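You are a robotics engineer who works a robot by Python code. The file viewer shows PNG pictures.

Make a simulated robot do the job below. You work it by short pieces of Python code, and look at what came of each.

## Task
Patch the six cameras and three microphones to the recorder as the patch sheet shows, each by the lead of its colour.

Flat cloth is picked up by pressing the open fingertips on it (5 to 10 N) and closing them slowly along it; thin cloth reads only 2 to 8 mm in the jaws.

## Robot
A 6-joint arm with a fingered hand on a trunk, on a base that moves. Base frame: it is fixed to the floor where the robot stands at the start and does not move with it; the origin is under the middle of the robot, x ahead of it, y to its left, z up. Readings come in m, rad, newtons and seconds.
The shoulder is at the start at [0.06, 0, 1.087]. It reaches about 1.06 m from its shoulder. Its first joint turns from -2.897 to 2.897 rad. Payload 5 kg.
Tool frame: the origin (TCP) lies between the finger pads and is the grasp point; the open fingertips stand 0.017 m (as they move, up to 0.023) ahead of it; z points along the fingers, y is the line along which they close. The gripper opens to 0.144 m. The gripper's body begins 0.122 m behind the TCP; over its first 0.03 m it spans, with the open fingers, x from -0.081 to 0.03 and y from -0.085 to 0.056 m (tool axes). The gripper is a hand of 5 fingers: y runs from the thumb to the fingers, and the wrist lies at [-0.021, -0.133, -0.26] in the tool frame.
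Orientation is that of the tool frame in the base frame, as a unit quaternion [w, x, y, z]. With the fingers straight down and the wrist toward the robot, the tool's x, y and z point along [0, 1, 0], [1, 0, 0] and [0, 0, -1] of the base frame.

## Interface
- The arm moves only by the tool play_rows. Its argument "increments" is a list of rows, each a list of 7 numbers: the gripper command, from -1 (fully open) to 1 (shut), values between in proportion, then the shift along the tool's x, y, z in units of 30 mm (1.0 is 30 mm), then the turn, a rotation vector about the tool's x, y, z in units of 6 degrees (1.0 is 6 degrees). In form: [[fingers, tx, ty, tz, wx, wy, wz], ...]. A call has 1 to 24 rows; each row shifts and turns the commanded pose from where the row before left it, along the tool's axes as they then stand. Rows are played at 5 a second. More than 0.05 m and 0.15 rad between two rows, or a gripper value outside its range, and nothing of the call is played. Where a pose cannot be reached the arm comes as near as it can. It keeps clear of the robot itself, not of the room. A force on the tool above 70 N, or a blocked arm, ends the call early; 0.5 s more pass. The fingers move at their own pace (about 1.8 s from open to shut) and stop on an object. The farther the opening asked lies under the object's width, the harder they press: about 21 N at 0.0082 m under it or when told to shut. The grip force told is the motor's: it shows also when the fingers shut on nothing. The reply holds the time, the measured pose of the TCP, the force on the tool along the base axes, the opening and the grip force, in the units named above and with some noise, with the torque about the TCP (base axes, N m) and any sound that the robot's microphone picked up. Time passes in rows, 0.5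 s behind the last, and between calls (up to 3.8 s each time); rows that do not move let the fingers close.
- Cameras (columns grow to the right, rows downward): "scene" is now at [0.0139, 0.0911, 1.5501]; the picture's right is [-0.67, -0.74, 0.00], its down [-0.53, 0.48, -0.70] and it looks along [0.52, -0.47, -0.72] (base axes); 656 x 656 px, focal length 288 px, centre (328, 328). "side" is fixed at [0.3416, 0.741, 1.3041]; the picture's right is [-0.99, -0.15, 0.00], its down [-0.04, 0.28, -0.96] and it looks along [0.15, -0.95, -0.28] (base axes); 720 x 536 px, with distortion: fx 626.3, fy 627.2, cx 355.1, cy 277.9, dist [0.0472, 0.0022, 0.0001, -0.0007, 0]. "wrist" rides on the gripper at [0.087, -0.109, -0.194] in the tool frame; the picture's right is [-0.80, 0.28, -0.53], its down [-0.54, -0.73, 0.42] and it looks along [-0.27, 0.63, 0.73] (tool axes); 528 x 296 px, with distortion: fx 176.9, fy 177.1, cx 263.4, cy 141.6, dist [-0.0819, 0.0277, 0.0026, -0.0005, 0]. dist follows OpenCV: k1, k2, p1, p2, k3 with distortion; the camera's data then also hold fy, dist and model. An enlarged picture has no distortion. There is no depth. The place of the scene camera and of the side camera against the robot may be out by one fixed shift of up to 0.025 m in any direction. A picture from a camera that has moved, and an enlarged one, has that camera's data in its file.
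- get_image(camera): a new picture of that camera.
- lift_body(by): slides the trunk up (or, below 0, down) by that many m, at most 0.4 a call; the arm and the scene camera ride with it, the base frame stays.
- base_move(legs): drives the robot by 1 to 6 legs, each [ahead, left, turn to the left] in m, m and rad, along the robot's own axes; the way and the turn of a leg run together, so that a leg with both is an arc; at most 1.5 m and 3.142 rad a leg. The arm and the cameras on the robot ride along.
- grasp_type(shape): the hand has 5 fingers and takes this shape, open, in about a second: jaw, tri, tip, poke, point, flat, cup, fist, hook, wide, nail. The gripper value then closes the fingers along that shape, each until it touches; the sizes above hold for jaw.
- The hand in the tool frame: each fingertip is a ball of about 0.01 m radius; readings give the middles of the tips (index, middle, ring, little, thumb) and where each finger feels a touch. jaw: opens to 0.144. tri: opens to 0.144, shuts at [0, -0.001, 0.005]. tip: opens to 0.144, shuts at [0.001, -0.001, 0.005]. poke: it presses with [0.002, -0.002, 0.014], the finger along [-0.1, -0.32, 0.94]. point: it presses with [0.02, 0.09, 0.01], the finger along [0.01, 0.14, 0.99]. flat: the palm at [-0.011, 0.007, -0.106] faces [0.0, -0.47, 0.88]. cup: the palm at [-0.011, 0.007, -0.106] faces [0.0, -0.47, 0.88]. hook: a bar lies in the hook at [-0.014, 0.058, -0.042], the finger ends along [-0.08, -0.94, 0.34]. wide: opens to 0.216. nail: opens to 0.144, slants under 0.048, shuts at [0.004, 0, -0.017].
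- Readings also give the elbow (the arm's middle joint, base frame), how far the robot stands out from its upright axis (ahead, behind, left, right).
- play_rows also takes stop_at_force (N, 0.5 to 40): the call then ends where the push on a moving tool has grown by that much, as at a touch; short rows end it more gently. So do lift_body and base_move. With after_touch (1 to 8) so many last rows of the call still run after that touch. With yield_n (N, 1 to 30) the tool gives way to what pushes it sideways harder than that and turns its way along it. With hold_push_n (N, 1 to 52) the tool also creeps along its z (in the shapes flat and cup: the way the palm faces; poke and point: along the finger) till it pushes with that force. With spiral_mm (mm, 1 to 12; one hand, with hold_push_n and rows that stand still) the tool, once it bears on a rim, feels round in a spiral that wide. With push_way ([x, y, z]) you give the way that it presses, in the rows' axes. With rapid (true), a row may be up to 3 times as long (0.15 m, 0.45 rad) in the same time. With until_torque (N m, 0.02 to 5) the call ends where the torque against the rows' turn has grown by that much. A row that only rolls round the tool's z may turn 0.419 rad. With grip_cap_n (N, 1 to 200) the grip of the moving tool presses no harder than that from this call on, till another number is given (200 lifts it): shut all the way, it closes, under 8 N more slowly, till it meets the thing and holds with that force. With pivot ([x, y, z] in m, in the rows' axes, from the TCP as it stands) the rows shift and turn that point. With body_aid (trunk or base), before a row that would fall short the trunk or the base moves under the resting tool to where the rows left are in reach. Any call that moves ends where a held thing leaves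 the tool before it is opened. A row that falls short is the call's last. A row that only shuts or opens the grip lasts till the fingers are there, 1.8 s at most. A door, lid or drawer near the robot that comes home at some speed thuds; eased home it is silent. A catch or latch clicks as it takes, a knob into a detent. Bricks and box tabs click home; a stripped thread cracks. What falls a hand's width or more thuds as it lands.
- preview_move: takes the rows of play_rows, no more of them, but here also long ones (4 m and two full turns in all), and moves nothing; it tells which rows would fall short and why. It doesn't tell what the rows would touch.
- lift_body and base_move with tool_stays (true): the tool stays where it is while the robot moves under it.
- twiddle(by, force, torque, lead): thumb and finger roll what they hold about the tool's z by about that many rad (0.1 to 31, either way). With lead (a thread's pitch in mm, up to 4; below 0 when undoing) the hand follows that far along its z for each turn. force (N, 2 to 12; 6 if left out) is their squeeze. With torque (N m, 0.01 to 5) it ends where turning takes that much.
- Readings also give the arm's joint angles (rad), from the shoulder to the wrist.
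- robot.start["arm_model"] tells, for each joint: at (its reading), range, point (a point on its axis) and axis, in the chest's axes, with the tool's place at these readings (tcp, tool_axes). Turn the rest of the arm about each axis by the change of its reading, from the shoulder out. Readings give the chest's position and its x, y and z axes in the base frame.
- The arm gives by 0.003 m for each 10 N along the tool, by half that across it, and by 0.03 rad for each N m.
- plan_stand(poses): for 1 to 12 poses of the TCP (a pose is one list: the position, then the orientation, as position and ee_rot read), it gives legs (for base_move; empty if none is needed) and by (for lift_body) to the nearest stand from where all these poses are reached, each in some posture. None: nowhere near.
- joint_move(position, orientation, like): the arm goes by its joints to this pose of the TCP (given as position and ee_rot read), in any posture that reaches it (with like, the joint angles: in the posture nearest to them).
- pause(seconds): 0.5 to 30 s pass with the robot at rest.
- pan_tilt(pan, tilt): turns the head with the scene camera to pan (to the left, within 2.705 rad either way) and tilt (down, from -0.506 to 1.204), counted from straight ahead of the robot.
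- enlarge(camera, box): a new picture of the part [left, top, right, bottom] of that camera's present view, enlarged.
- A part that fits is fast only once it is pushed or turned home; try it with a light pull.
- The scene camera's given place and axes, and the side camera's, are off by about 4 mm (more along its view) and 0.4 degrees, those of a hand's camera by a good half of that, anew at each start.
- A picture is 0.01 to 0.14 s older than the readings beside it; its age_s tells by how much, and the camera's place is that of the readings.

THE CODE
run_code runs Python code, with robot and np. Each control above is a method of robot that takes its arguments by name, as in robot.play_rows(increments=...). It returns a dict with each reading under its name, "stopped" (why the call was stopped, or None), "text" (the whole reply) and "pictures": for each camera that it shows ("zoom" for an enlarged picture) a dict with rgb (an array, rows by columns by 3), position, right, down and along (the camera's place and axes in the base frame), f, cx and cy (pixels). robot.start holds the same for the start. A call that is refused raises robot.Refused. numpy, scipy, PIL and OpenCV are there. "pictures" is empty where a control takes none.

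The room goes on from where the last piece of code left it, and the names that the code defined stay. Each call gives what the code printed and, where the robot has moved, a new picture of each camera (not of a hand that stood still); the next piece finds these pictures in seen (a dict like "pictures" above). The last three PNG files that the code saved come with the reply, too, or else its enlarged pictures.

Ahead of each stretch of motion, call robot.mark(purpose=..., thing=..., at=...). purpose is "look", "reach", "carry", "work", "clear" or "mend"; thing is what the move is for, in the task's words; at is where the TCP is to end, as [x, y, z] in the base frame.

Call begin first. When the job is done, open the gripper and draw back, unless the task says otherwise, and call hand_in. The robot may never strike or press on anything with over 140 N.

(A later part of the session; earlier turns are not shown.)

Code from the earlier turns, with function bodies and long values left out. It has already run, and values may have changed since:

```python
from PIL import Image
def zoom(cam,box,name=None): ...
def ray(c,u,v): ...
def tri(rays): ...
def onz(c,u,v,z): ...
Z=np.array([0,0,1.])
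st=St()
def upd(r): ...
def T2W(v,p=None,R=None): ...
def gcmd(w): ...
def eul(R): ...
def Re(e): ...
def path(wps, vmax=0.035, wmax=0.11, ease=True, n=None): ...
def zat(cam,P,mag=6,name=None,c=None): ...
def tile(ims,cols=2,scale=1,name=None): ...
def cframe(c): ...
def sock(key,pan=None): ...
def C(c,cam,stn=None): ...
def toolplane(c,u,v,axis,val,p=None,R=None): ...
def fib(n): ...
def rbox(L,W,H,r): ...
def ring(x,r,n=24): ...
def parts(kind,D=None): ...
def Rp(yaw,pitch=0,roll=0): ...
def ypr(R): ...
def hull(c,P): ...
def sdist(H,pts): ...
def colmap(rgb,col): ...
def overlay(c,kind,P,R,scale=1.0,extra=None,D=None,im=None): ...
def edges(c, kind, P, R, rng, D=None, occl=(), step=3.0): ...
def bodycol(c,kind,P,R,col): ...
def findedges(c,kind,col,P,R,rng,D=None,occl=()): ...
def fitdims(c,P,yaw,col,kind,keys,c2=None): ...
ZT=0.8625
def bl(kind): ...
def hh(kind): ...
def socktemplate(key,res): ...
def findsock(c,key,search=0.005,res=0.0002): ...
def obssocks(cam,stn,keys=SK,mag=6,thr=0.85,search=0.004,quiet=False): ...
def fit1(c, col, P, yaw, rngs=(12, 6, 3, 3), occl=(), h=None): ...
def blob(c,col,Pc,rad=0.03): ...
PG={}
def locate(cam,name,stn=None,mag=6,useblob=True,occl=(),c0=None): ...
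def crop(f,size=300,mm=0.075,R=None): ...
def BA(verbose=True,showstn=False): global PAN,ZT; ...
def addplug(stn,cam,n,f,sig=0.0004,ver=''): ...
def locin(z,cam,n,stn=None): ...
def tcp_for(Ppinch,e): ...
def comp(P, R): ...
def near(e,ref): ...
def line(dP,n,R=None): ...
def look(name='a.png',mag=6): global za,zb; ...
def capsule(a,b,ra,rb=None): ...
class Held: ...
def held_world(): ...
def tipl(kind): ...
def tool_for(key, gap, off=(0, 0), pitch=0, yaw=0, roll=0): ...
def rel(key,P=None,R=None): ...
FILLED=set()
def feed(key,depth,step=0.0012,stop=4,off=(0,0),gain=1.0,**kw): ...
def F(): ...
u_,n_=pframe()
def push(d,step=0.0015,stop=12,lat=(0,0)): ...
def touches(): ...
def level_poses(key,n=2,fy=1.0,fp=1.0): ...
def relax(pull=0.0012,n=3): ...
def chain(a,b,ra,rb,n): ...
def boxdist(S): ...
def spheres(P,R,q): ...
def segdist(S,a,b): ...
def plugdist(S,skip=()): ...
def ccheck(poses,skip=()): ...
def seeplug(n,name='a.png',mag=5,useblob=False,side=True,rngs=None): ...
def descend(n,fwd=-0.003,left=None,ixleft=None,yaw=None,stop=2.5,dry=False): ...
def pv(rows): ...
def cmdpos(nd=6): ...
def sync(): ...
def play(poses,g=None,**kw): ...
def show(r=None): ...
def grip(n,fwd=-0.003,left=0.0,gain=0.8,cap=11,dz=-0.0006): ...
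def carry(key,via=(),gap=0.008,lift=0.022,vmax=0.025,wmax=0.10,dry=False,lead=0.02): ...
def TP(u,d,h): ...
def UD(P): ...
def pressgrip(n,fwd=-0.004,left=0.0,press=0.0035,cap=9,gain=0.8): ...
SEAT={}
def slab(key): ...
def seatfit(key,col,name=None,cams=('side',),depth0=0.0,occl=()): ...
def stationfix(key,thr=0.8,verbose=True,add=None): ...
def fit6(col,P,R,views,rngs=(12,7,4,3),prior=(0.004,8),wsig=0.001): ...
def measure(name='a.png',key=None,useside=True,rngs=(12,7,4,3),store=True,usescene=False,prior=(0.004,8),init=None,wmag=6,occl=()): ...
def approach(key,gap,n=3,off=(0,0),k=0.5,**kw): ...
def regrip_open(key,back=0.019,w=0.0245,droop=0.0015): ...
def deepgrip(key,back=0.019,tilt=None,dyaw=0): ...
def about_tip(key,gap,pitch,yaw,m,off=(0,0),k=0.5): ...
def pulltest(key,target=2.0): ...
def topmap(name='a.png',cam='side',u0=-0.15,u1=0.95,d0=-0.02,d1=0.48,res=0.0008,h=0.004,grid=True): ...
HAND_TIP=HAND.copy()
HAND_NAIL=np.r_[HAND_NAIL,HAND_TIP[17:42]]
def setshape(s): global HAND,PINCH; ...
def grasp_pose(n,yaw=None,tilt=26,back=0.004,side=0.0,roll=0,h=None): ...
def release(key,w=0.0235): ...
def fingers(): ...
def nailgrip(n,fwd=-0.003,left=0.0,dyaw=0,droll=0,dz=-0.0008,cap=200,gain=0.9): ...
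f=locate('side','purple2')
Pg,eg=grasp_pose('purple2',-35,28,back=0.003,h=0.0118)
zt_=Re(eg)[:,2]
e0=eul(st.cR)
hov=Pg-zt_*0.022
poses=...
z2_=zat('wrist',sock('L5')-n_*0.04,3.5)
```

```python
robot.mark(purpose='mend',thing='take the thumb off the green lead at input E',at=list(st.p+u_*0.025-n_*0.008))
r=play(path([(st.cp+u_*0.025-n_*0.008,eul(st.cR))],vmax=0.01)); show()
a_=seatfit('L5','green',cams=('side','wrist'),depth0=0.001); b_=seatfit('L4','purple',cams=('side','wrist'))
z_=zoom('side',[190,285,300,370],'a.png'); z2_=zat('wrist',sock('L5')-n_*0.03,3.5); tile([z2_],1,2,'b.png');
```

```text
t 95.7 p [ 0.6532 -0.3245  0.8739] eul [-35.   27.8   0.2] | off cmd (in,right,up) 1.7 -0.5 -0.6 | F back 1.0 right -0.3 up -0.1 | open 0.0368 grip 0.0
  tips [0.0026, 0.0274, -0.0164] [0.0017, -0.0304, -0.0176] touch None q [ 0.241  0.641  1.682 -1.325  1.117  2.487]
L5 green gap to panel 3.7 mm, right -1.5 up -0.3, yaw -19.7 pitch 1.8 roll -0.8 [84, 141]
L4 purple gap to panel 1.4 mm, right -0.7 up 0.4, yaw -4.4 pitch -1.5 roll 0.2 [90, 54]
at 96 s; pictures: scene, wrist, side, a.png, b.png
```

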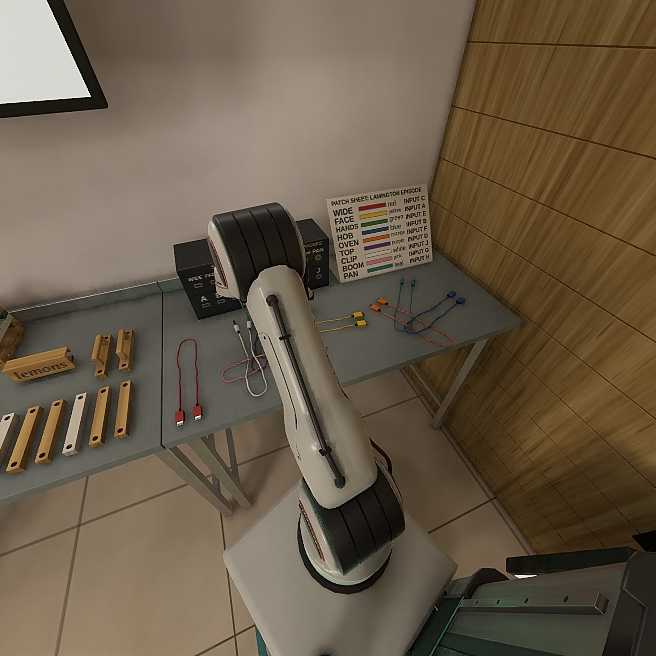

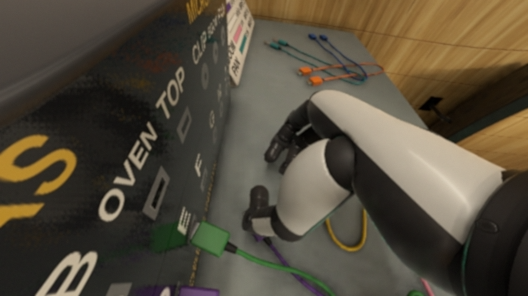

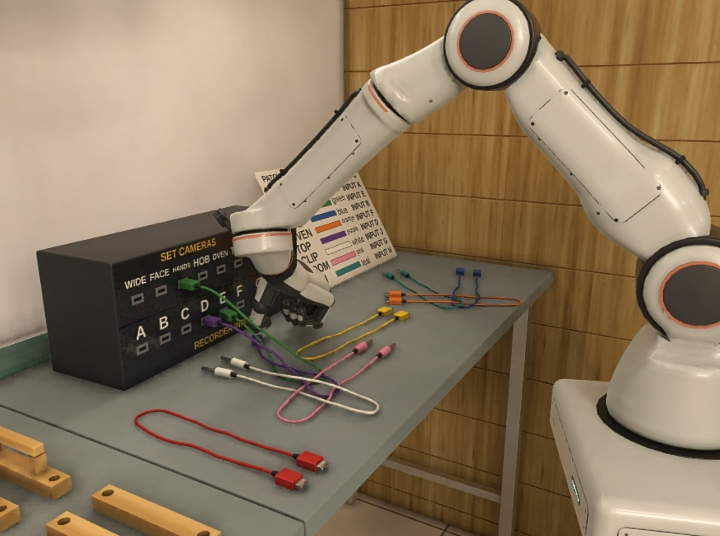

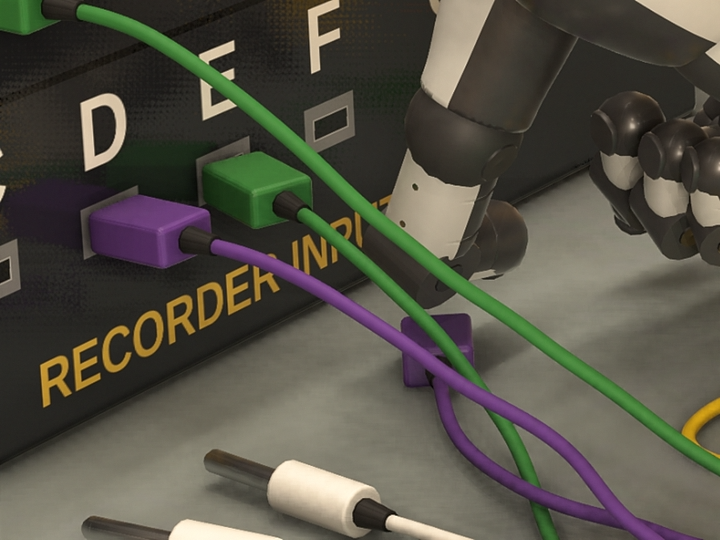

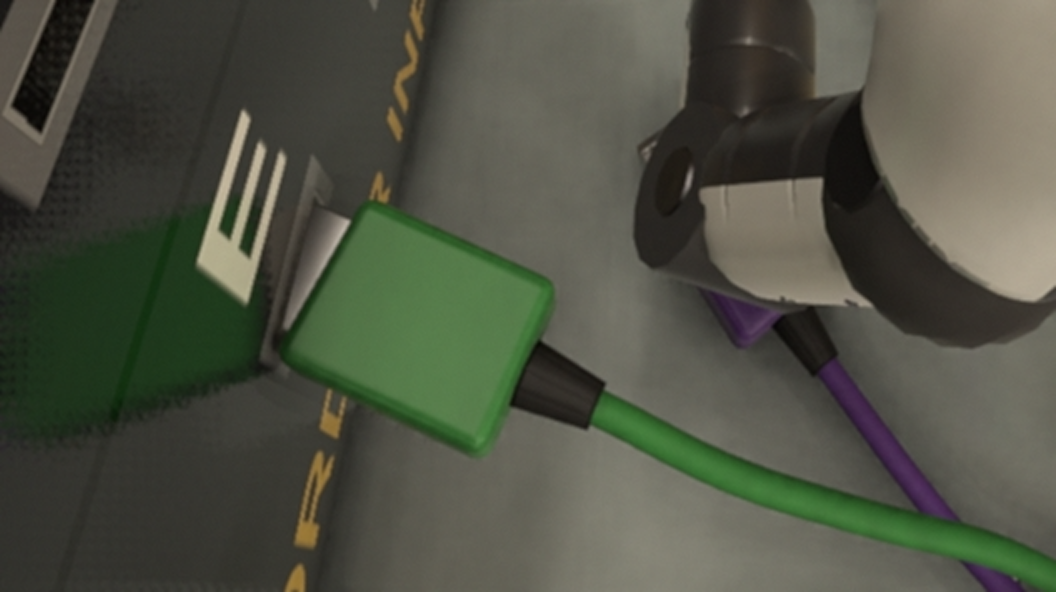

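```python
cs=C(z_,'side'); cw=C(z2_,'wrist')
Pc=onz(cs,438,350,ZT+0.006); print(UD(Pc)); 
P,yaw,E,e=fit1(cs,'purple',Pc+Rp(-78)@[0.014,0,0],-78,(10,6,3,3)); PG['purple2']=[P-Rp(yaw)@[0.014,0,0],yaw]; print(UD(PG['purple2'][0]),yaw,len(E),e)
im=overlay(cs,'hdmi',P,Rp(yaw),1,E); im2=overlay(cw,'hdmi',P,Rp(yaw),1.36)
def curve3d(c1,pts1,c2,pts2):
    # points of curve 1 matched to polyline 2 by the epipolar line
    pts2=np.array(pts2,float); s=np.linspace(0,len(pts2)-1,300); Q=np.c_[np.interp(s,np.arange(len(pts2)),pts2[:,0]),np.interp(s,np.arange(len(pts2)),pts2[:,1])]
    R2=[ray(c2,*q) for q in Q]; out=[]
    for p in pts1:
        r1=ray(c1,*p); ds=[abs((r1[0]-o)@np.cross(r1[1],d))/np.linalg.norm(np.cross(r1[1],d)) for o,d in R2]; j=int(np.argmin(ds)); out.append((tri([r1,R2[j]])[0],ds[j]))
    return out
for p,e in curve3d(cw,[(600/2,405/2),(700/2,455/2),(800/2,497/2),(900/2,517/2),(1000/2,548/2)],cs,[(290,208),(302,213),(335,238),(380,280),(430,328),(465,372),(500,420),(525,470),(545,535)]): print(UD(p),round(e*1000,1))
Image.fromarray(np.concatenate([im,np.pad(im2,((0,540-im2.shape[0]),(0,0),(0,0)))],1)).save('a.png')
```

```text
[0.2487 0.0599 0.006 ]
[0.2488 0.0595 0.006 ] -71.12123384019688 64 0.4597440140551554
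[0.218  0.0399 0.053 ] 0.1
[0.2133 0.0528 0.0506] 0.0
[0.2095 0.0658 0.0461] 0.0
[0.2082 0.0801 0.0378] 0.1
[0.2054 0.0955 0.0288] 0.0
at 96 s; pictures: a.png
```

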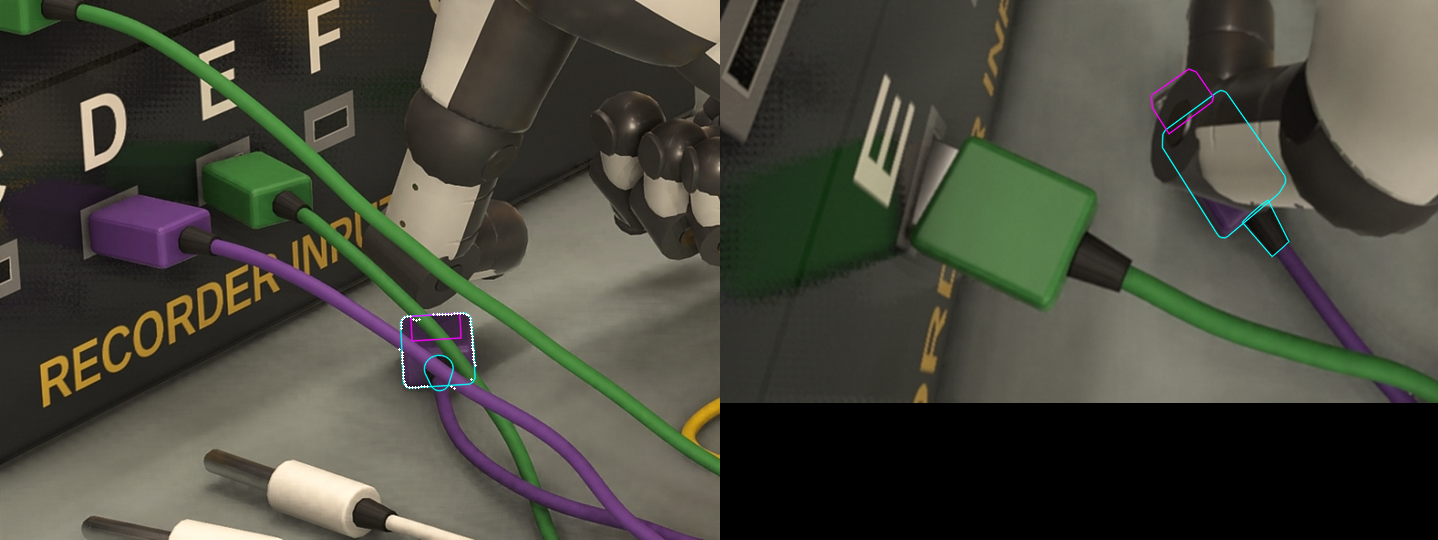

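```python
IP=np.array(st.r['fingertips'][4])+[-0.001,-0.028,-0.005]; print(UD(T2W(IP)))
Pc=PG['purple2'][0]; d=Pc+u_*0.001-T2W(IP); d[2]=0; print(d)
robot.mark(purpose='work',thing='slide the purple plug clear of the green lead',at=list(st.p+u_*0.105-n_*0.06))
h=T2W(IP)[2]-ZT-0.012-0.011
poses=line(d-Z*(h-0.004),2); poses+=[(poses[-1][0]-Z*0.0015*(i+1),st.cR) for i in range(7)]
r=play(poses,stop_at_force=2.5); show()
z_=zoom('side',[190,285,300,370],'a.png')
```

```text
[0.2464 0.0544 0.0347]
[-0.006  -0.0015  0.    ]
STOPPED: stopped in row 6: the force on the tool changed by as much as was asked; the commanded pose now lies on the ro
t 97.5 p [ 0.6476 -0.3256  0.8613] eul [-35.2  27.9   0.2] | off cmd (in,right,up) 0.9 -0.9 -1.7 | F back -0.3 right 0.1 up 1.7 | open 0.0357 grip 0.0
  tips [0.0026, 0.0274, -0.0164] [0.0025, -0.0289, -0.0174] touch [None, None, None, None, [-0.0017, -0.0472, -0.0117]] q [ 0.246  0.648  1.703 -1.335  1.094  2.524]
at 97 s; pictures: scene, wrist, side, a.png
```

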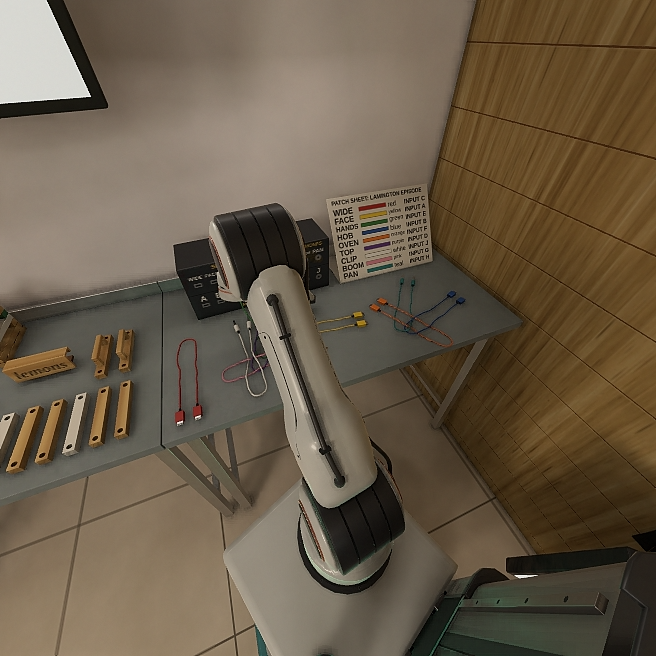

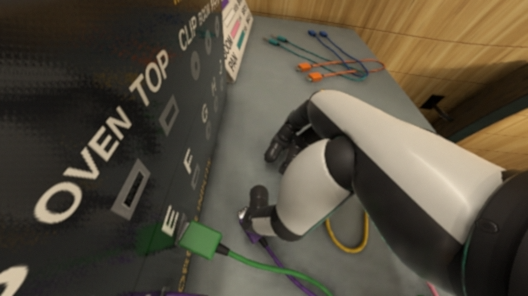

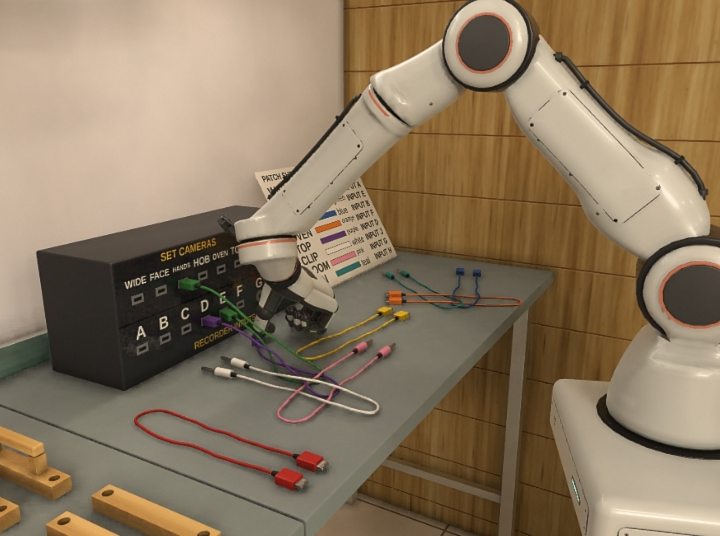

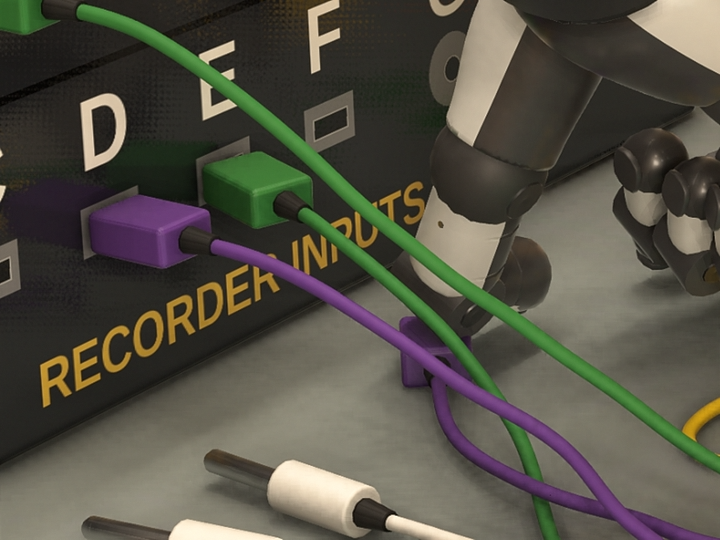

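```python
e0=eul(st.cR); p_=st.cp-Z*0.002
poses=path([(p_+u_*0.004,e0),(p_+u_*0.05-n_*0.016,e0),(p_+u_*0.105-n_*0.062,e0)],vmax=0.012); ccheck(poses)
r=play(poses,stop_at_force=12) if False else play(poses); show()
z_=zoom('side',[190,270,370,390],'a.png')
```

```text
rows 13, box 35 mm (row 0, ball 42), plugs 27 mm (row 0, ball 4), table 7, joint step 0.03, ik err 0.0001, q [ 0.44  0.53  0.    1.93 -1.46  0.9   2.63]
t 100.5 p [ 0.5534 -0.4032  0.8607] eul [-35.   27.8   0.2] | off cmd (in,right,up) -0.9 -1.9 -0.3 | F back 0.1 right -0.2 up 0.5 | open 0.0355 grip 0.1
  tips [0.0026, 0.0274, -0.0164] [0.0025, -0.0289, -0.0174] touch None q [ 0.442  0.522  1.932 -1.454  0.901  2.627]
at 100 s; pictures: scene, wrist, side, a.png
```

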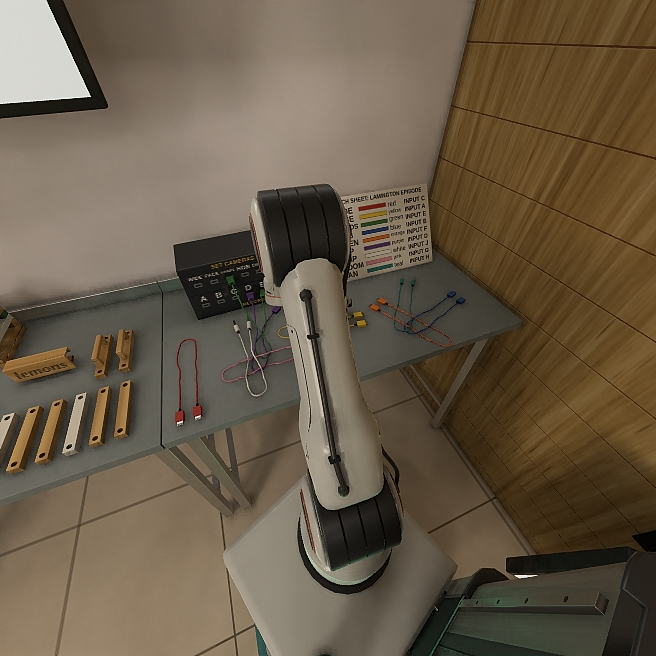

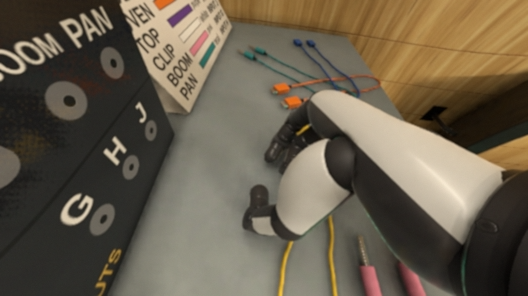

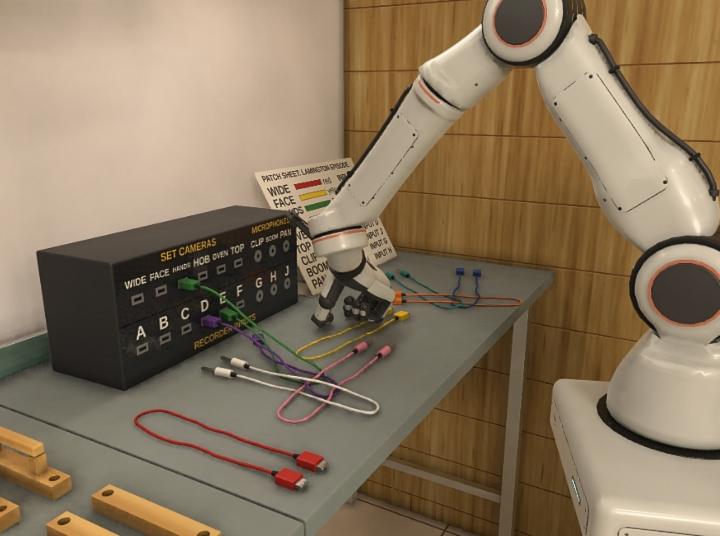

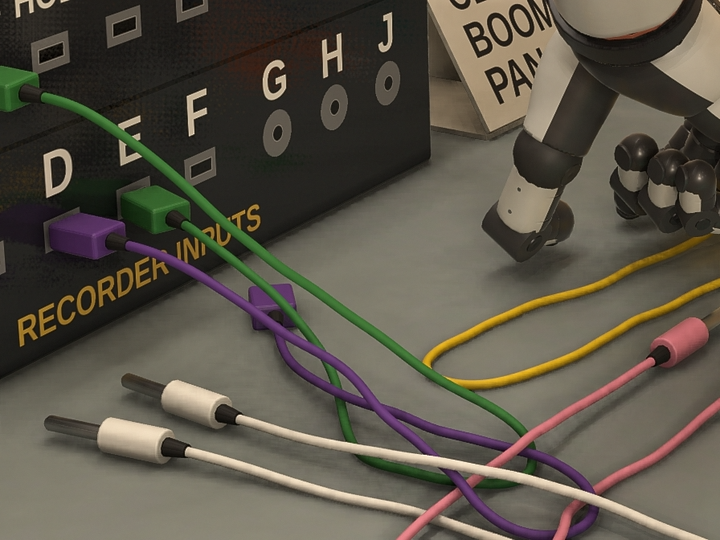

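```python
cs=C(zoom('side',[190,285,300,370]),'side')
P,yaw,E,e=fit1(cs,'purple',PG['purple2'][0]+Rp(-71)@[0.014,0,0],-71,(10,6,3,3)); PG['purple2']=[P-Rp(yaw)@[0.014,0,0],yaw]; print(UD(PG['purple2'][0]),yaw,len(E),e)
HAND_OPEN=np.array(chain([0,-0.0825,0.003],[0.0,-0.076,-0.027],0.0105,0.0155,3)+chain([0,-0.071,-0.043],[0.002,-0.061,-0.075],0.013,0.016,3)+chain([0.005,-0.056,-0.09],[0.008,-0.042,-0.125],0.02,0.022,3)
 +chain([0,0.079,0.005],[0,0.072,-0.016],0.01,0.012,3)+chain([0.002,0.066,-0.033],[0.004,0.061,-0.05],0.012,0.015,2)+chain([0.006,0.054,-0.07],[0.01,0.042,-0.10],0.013,0.016,3))
HAND_OPEN=np.r_[HAND_OPEN,HAND_TIP[17:42]]
TH=np.array([0,-0.0825,0.003]); e_=[-21,26,-3]; Q=Re(e_)
Pc,yaw=PG['purple2']; th0=Pc+Rp(yaw)@[-0.010,0.010+0.0135,0]; th0[2]=ZT+0.0140; print(UD(th0))
P0=th0-Q@TH; up=Q@np.array([0,0.012,-0.04])
Elead=[TP(0.232,0,0.055),TP(0.218,0.04,0.053),TP(0.2133,0.053,0.0506),TP(0.2095,0.066,0.046),TP(0.208,0.08,0.038),TP(0.2054,0.0955,0.029)]
HAND=HAND_OPEN
for s in (1,0.5,0):
    S=spheres(P0+up*s,Q,st.q); print(s,'box',boxdist(S).min().round(4),'plugs',plugdist(S).min().round(4),'lead',[round(segdist(S,a,b).min()*1000-2.2) for a,b in zip(Elead[:-1],Elead[1:])],'table',((S[:,2]-S[:,3]).min()-ZT).round(4))
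HAND=HAND_NAIL
```

```text
[0.2536 0.0583 0.006 ] -69.17766184807965 64 0.634974822099016
[0.2309 0.0467 0.014 ]
1 box 0.0543 plugs 0.0144 lead [21, 17, 16, 18, 25] table 0.04
0.5 box 0.0452 plugs 0.0102 lead [16, 11, 11, 13, 20] table 0.0217
0 box 0.0362 plugs 0.0073 lead [11, 7, 7, 9, 16] table 0.0035
at 100 s; pictures: 791_zoom.png
```

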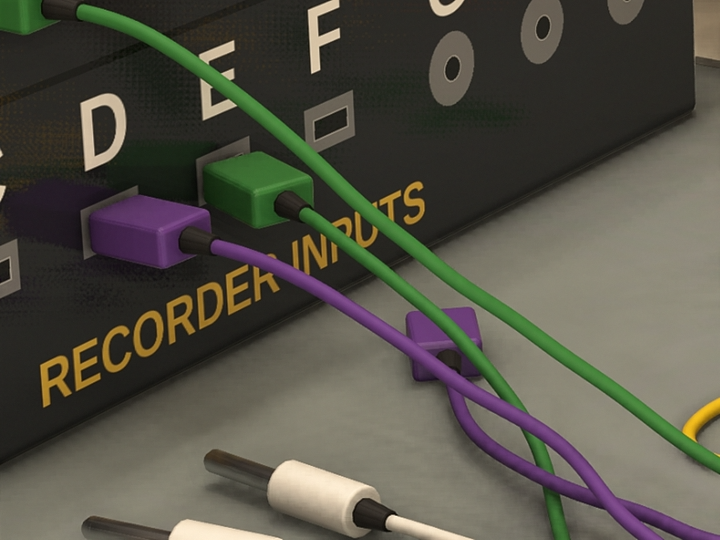

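```python
robot.mark(purpose='reach',thing='purple plug, from its left with the thumb',at=list(P0))
poses=path([(st.cp+Z*0.03-u_*0.01,eul(st.cR)),(P0+up*1.2+u_*0.012,e_)],vmax=0.012); poses+=[poses[-1]]
r=play(poses,-1); show()
HAND=HAND_OPEN
TH=np.array(st.r['fingertips'][4]); P0=th0-Q@TH
poses=path([(P0+up*0.5,e_),(P0+up*0.1,e_)],vmax=0.008); poses+=[(P0+Z*(0.0025-0.0012*i),Q) for i in range(5)]
r=play(poses,stop_at_force=2.0); show(); print(UD(T2W(st.r['fingertips'][4])))
z_=zoom('side',[190,285,300,370],'a.png'); z2_=zat('wrist',Pc,4); tile([z2_],1,1.5,'b.png');
```

```text
t 103.6 p [ 0.629  -0.3494  0.9229] eul [-21.1  26.   -3.1] | off cmd (in,right,up) -1.1 0.6 -1.1 | F back 0.9 right -0.0 up -0.9 | open 0.1313 grip 0.1
  tips [0.0004, 0.0807, 0.0038] [0.0, -0.0834, 0.0031] touch None q [ 0.319  0.468  1.831 -1.382  0.951  2.342]
t 107.1 p [ 0.6584 -0.3347  0.8788] eul [-21.1  26.   -3.1] | off cmd (in,right,up) 0.2 -0.7 0.7 | F back 0.1 right 0.6 up 0.3 | open 0.1313 grip 0.0
  tips [0.0004, 0.0807, 0.0038] [0.0, -0.0834, 0.0031] touch None q [ 0.279  0.595  1.756 -1.412  0.958  2.423]
[0.2302 0.0463 0.0123]
at 107 s; pictures: scene, wrist, side, a.png, b.png
```

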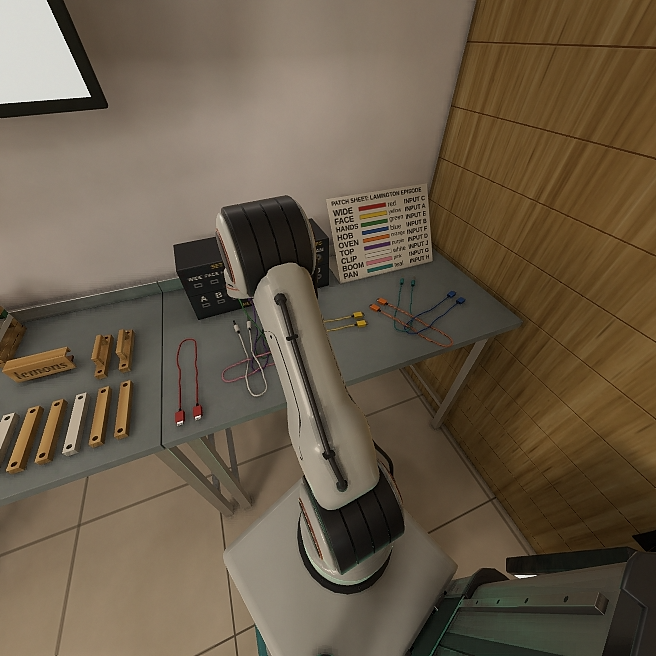

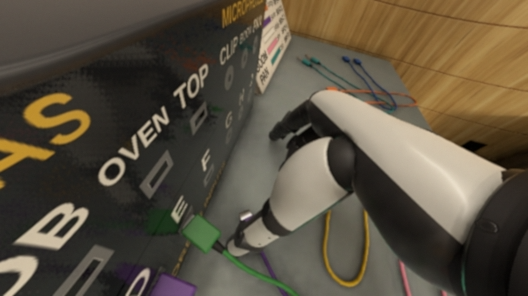

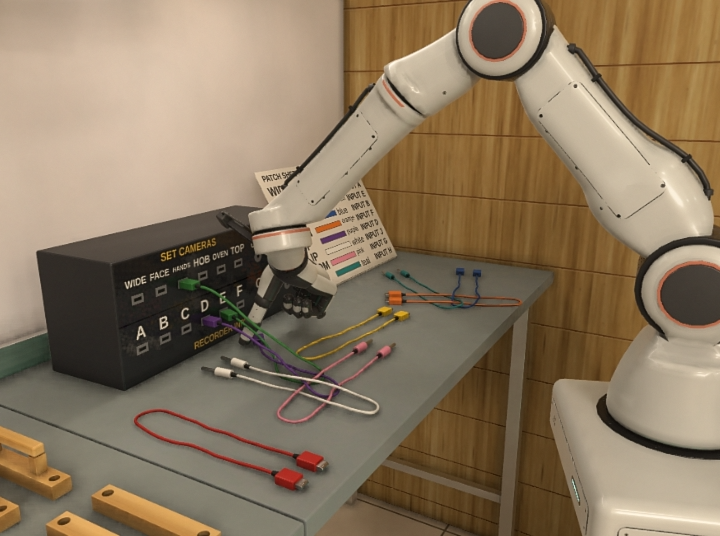

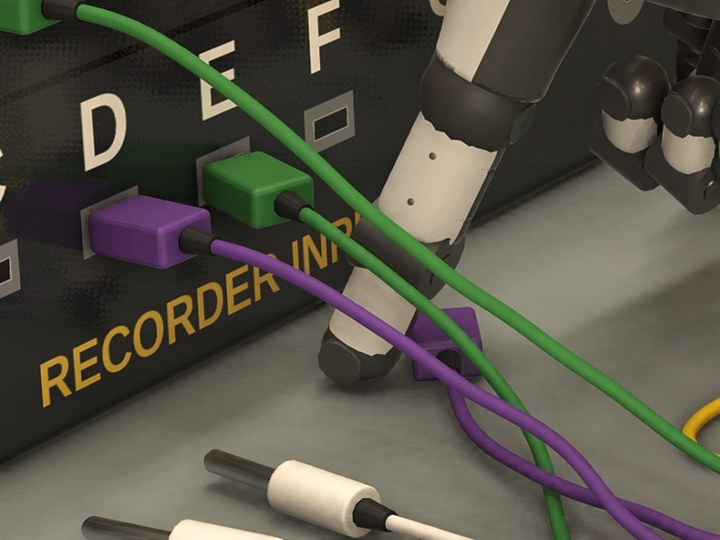

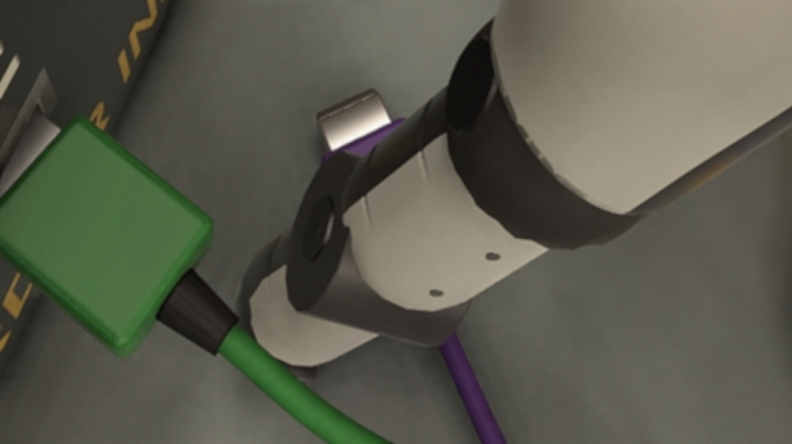

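```python
robot.mark(purpose='work',thing='sweep the purple plug clear of the green lead',at=list(st.p+u_*0.09-n_*0.045))
r=play(path([(st.cp+u_*0.048-n_*0.026-Z*0.0007,e_)],vmax=0.009)); show(); print(UD(T2W(st.r['fingertips'][4])))
z_=zoom('side',[190,275,330,370],'a.png'); z2_=zat('wrist',T2W(TH)+u_*0.02,4); tile([z2_],1,1.5,'b.png');
```

```text
t 109.5 p [ 0.619  -0.3714  0.8767] eul [-21.   26.   -2.9] | off cmd (in,right,up) 0.9 -1.1 -0.7 | F back 0.1 right 0.1 up 1.3 | open 0.1313 grip 0.0
  tips [0.0004, 0.0807, 0.0038] [-0.0006, -0.0846, 0.0022] touch [None, None, None, None, [-0.0059, -0.0819, 0.0063]] q [ 0.367  0.539  1.857 -1.468  0.869  2.477]
[0.2764 0.0727 0.011 ]
at 110 s; pictures: scene, wrist, side, a.png, b.png
```

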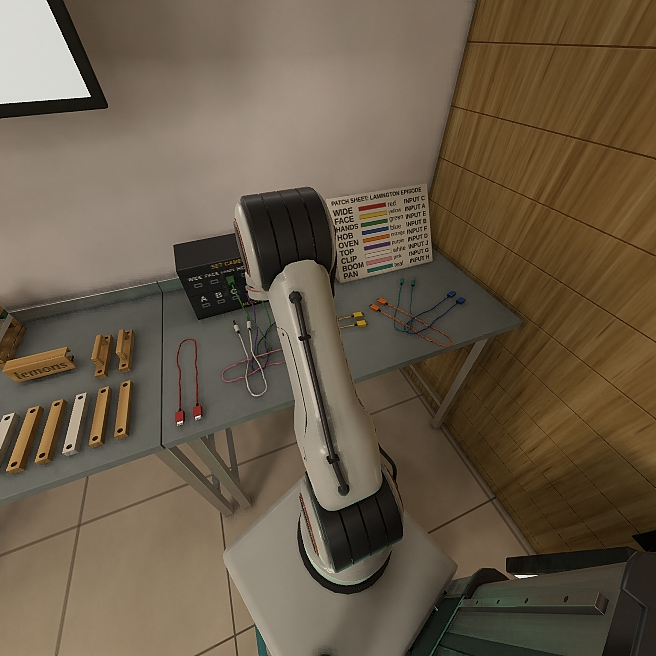

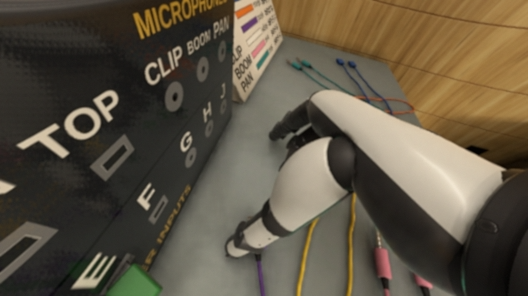

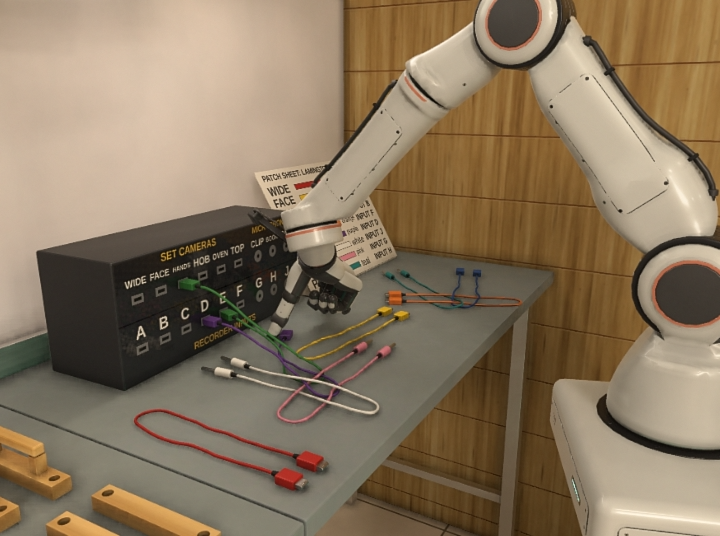

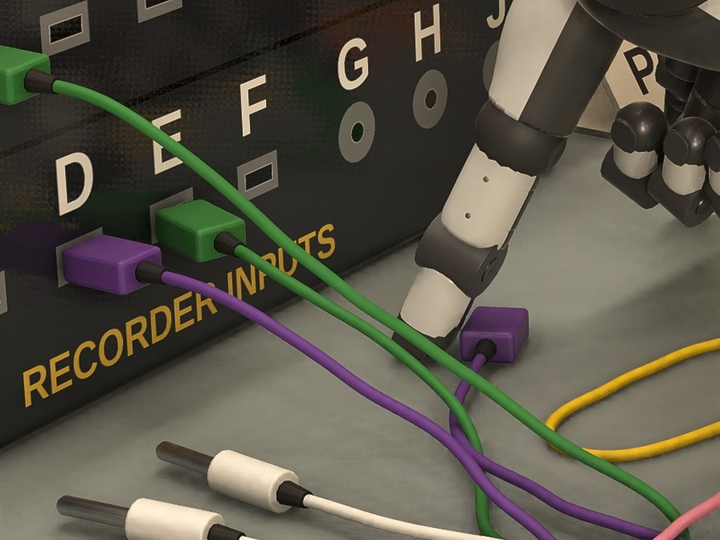

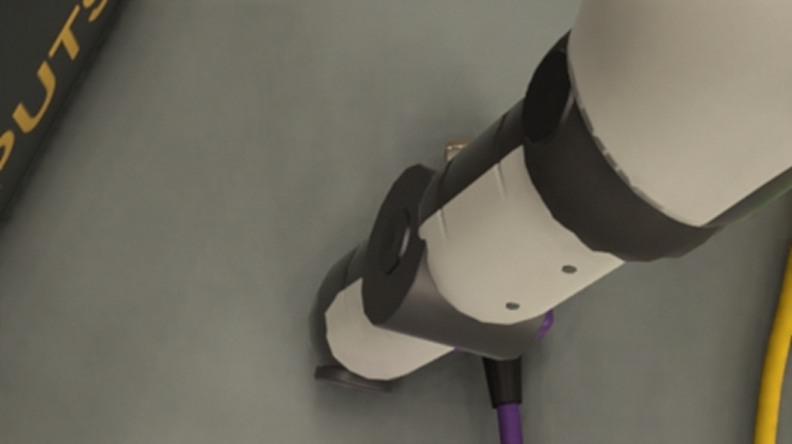

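```python
p_=st.cp+u_*0.066-n_*0.036+Z*0.0005
r=play(path([(p_,e_)],vmax=0.012)); show()
robot.mark(purpose='mend',thing='reseat green plug in input E',at=list(sock('L5')-n_*0.02))
r=play(path([(p_+Z*0.02-u_*0.006+n_*0.004,e_),(TP(0.36,0.11,0.10),[-30,26,-1])],vmax=0.025)); show()
upd(robot.grasp_type(shape='tip')); st.g=-1; setshape('tip')
c=C(zoom('side',[240,290,350,370],'a.png'),'side'); b=blob(c,'purple',TP(0.36,0.125,0.006),0.06); Pc=onz(c,*b,ZT+0.006)
P,yaw,E,e=fit1(c,'purple',Pc+Rp(-90)@[0.014,0,0],-90,(10,6,3,3)); PG['purple2']=[P-Rp(yaw)@[0.014,0,0],yaw]; print(UD(PG['purple2'][0]),yaw,len(E),e)
a_=seatfit('L5','green',cams=('side',),depth0=0.003); print(SEAT['L5'][1]-sock('L5'))
```

```text
t 114.2 p [ 0.5613 -0.4234  0.8782] eul [-21.1  26.   -2.8] | off cmd (in,right,up) -0.7 0.8 0.3 | F back 1.3 right -1.0 up 1.4 | open 0.1286 grip 0.0
  tips [0.0004, 0.0807, 0.0038] [0.0012, -0.0768, 0.0039] touch [None, None, None, None, [-0.0078, -0.0856, 0.0129]] q [ 0.508  0.476  1.955 -1.546  0.749  2.524]
t 116.2 p [ 0.5894 -0.3599  0.9613] eul [-29.8  26.2  -1.3] | off cmd (in,right,up) 0.4 -0.5 1.6 | F back -0.3 right 0.4 up -0.1 | open 0.13 grip 0.0
  tips [0.0004, 0.0807, 0.0038] [0.0005, -0.0827, 0.0027] touch None q [ 0.346  0.368  1.861 -1.302  1.061  2.278]
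[0.2961 0.1099 0.006 ] -103.2006126342728 90 0.32174879909188847
L5 green gap to panel 2.5 mm, right 0.0 up -0.9, yaw -18.2 pitch 2.1 roll 0.3 [85]
[-0.0024  0.0008 -0.0009]
at 118 s; pictures: scene, wrist, side, a.png
```

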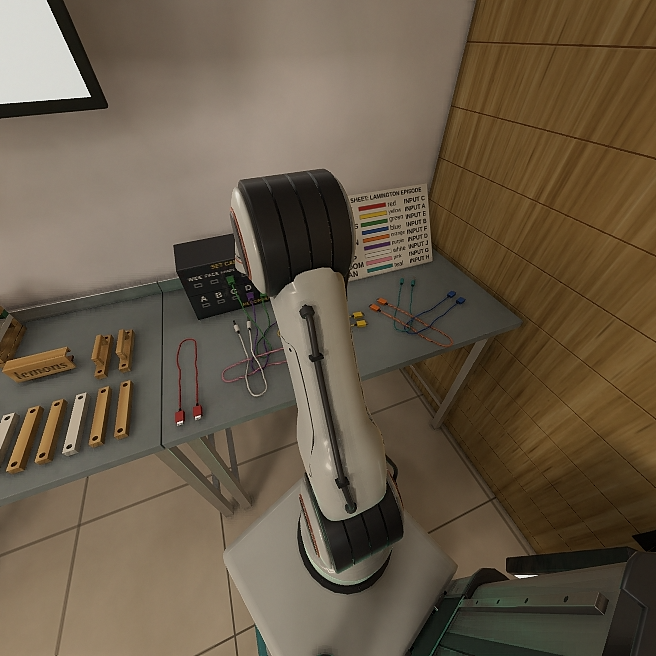

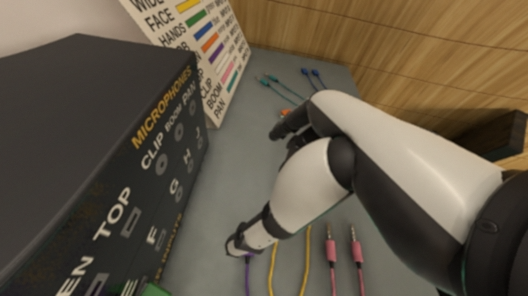

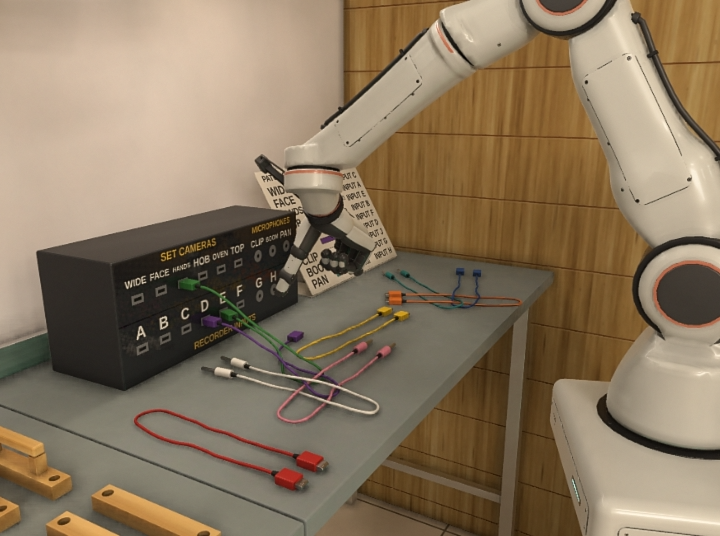

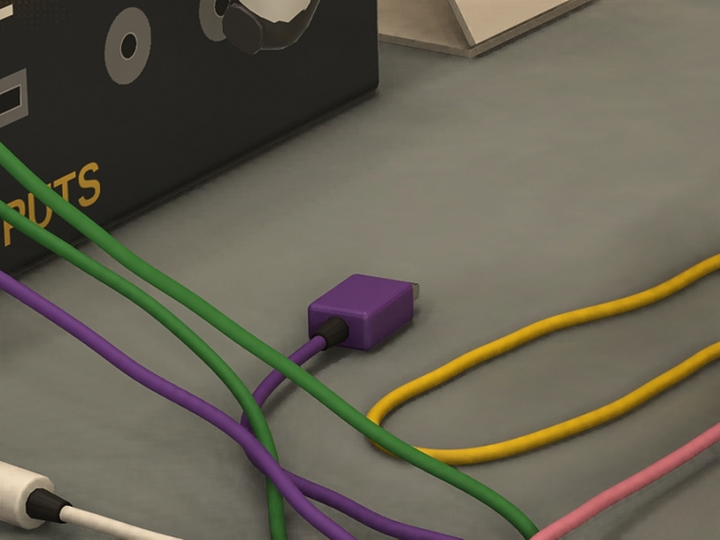

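```python
e_=[-20,27,0]; Q=Re(e_); TH=np.array([0,-0.0258,0.0037])
th=TP(0.2005,0.041,0.0545); P0=th-Q@TH
poses=path([(P0+Z*0.045-n_*0.035+u_*0.04,e_),(P0+Z*0.028-n_*0.006,e_)],vmax=0.012); poses+=[poses[-1]]
FILLED.discard('L5'); ccheck(poses); ccheck([(P0,Q)]); FILLED.add('L5')
r=play(poses,gcmd(0.030)); show()
a_=seatfit('L5','green','b.png',cams=('wrist',),depth0=0.003,occl=sum(fingers()[:2],[])); print(UD(T2W(st.r['fingertips'][4])))
z2_=zat('wrist',sock('L5')-n_*0.03,3.5); tile([z2_],1,1.5,'a.png');
```

```text
rows 16, box 34 mm (row 14, ball 43), plugs 14 mm (row 14, ball 43), table 67, joint step 0.03, ik err 0.0001, q [ 0.15  0.48  0.    1.73 -1.28  1.06  2.28]
rows 1, box 28 mm (row 0, ball 43), plugs 2 mm (row 0, ball 43), table 39, joint step 0.20, ik err 0.0000, q [ 0.15  0.54  0.    1.72 -1.31  1.03  2.34]
t 122.9 p [ 0.6908 -0.2523  0.9451] eul [-20.2  26.8  -0.3] | off cmd (in,right,up) 0.3 -1.6 -0.4 | F back 0.7 right 0.2 up 0.1 | open 0.0287 grip 0.0
  tips [-0.0005, 0.0243, 0.0058] [0.0003, -0.0258, 0.004] touch None q [ 0.143  0.487  1.724 -1.285  1.077  2.281]
L5 green gap to panel 2.7 mm, right 0.0 up -0.2, yaw -17.6 pitch 3.4 roll 0.5 [117]
[0.199  0.0461 0.0819]
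at 123 s; pictures: scene, wrist, side, b.png, a.png
```

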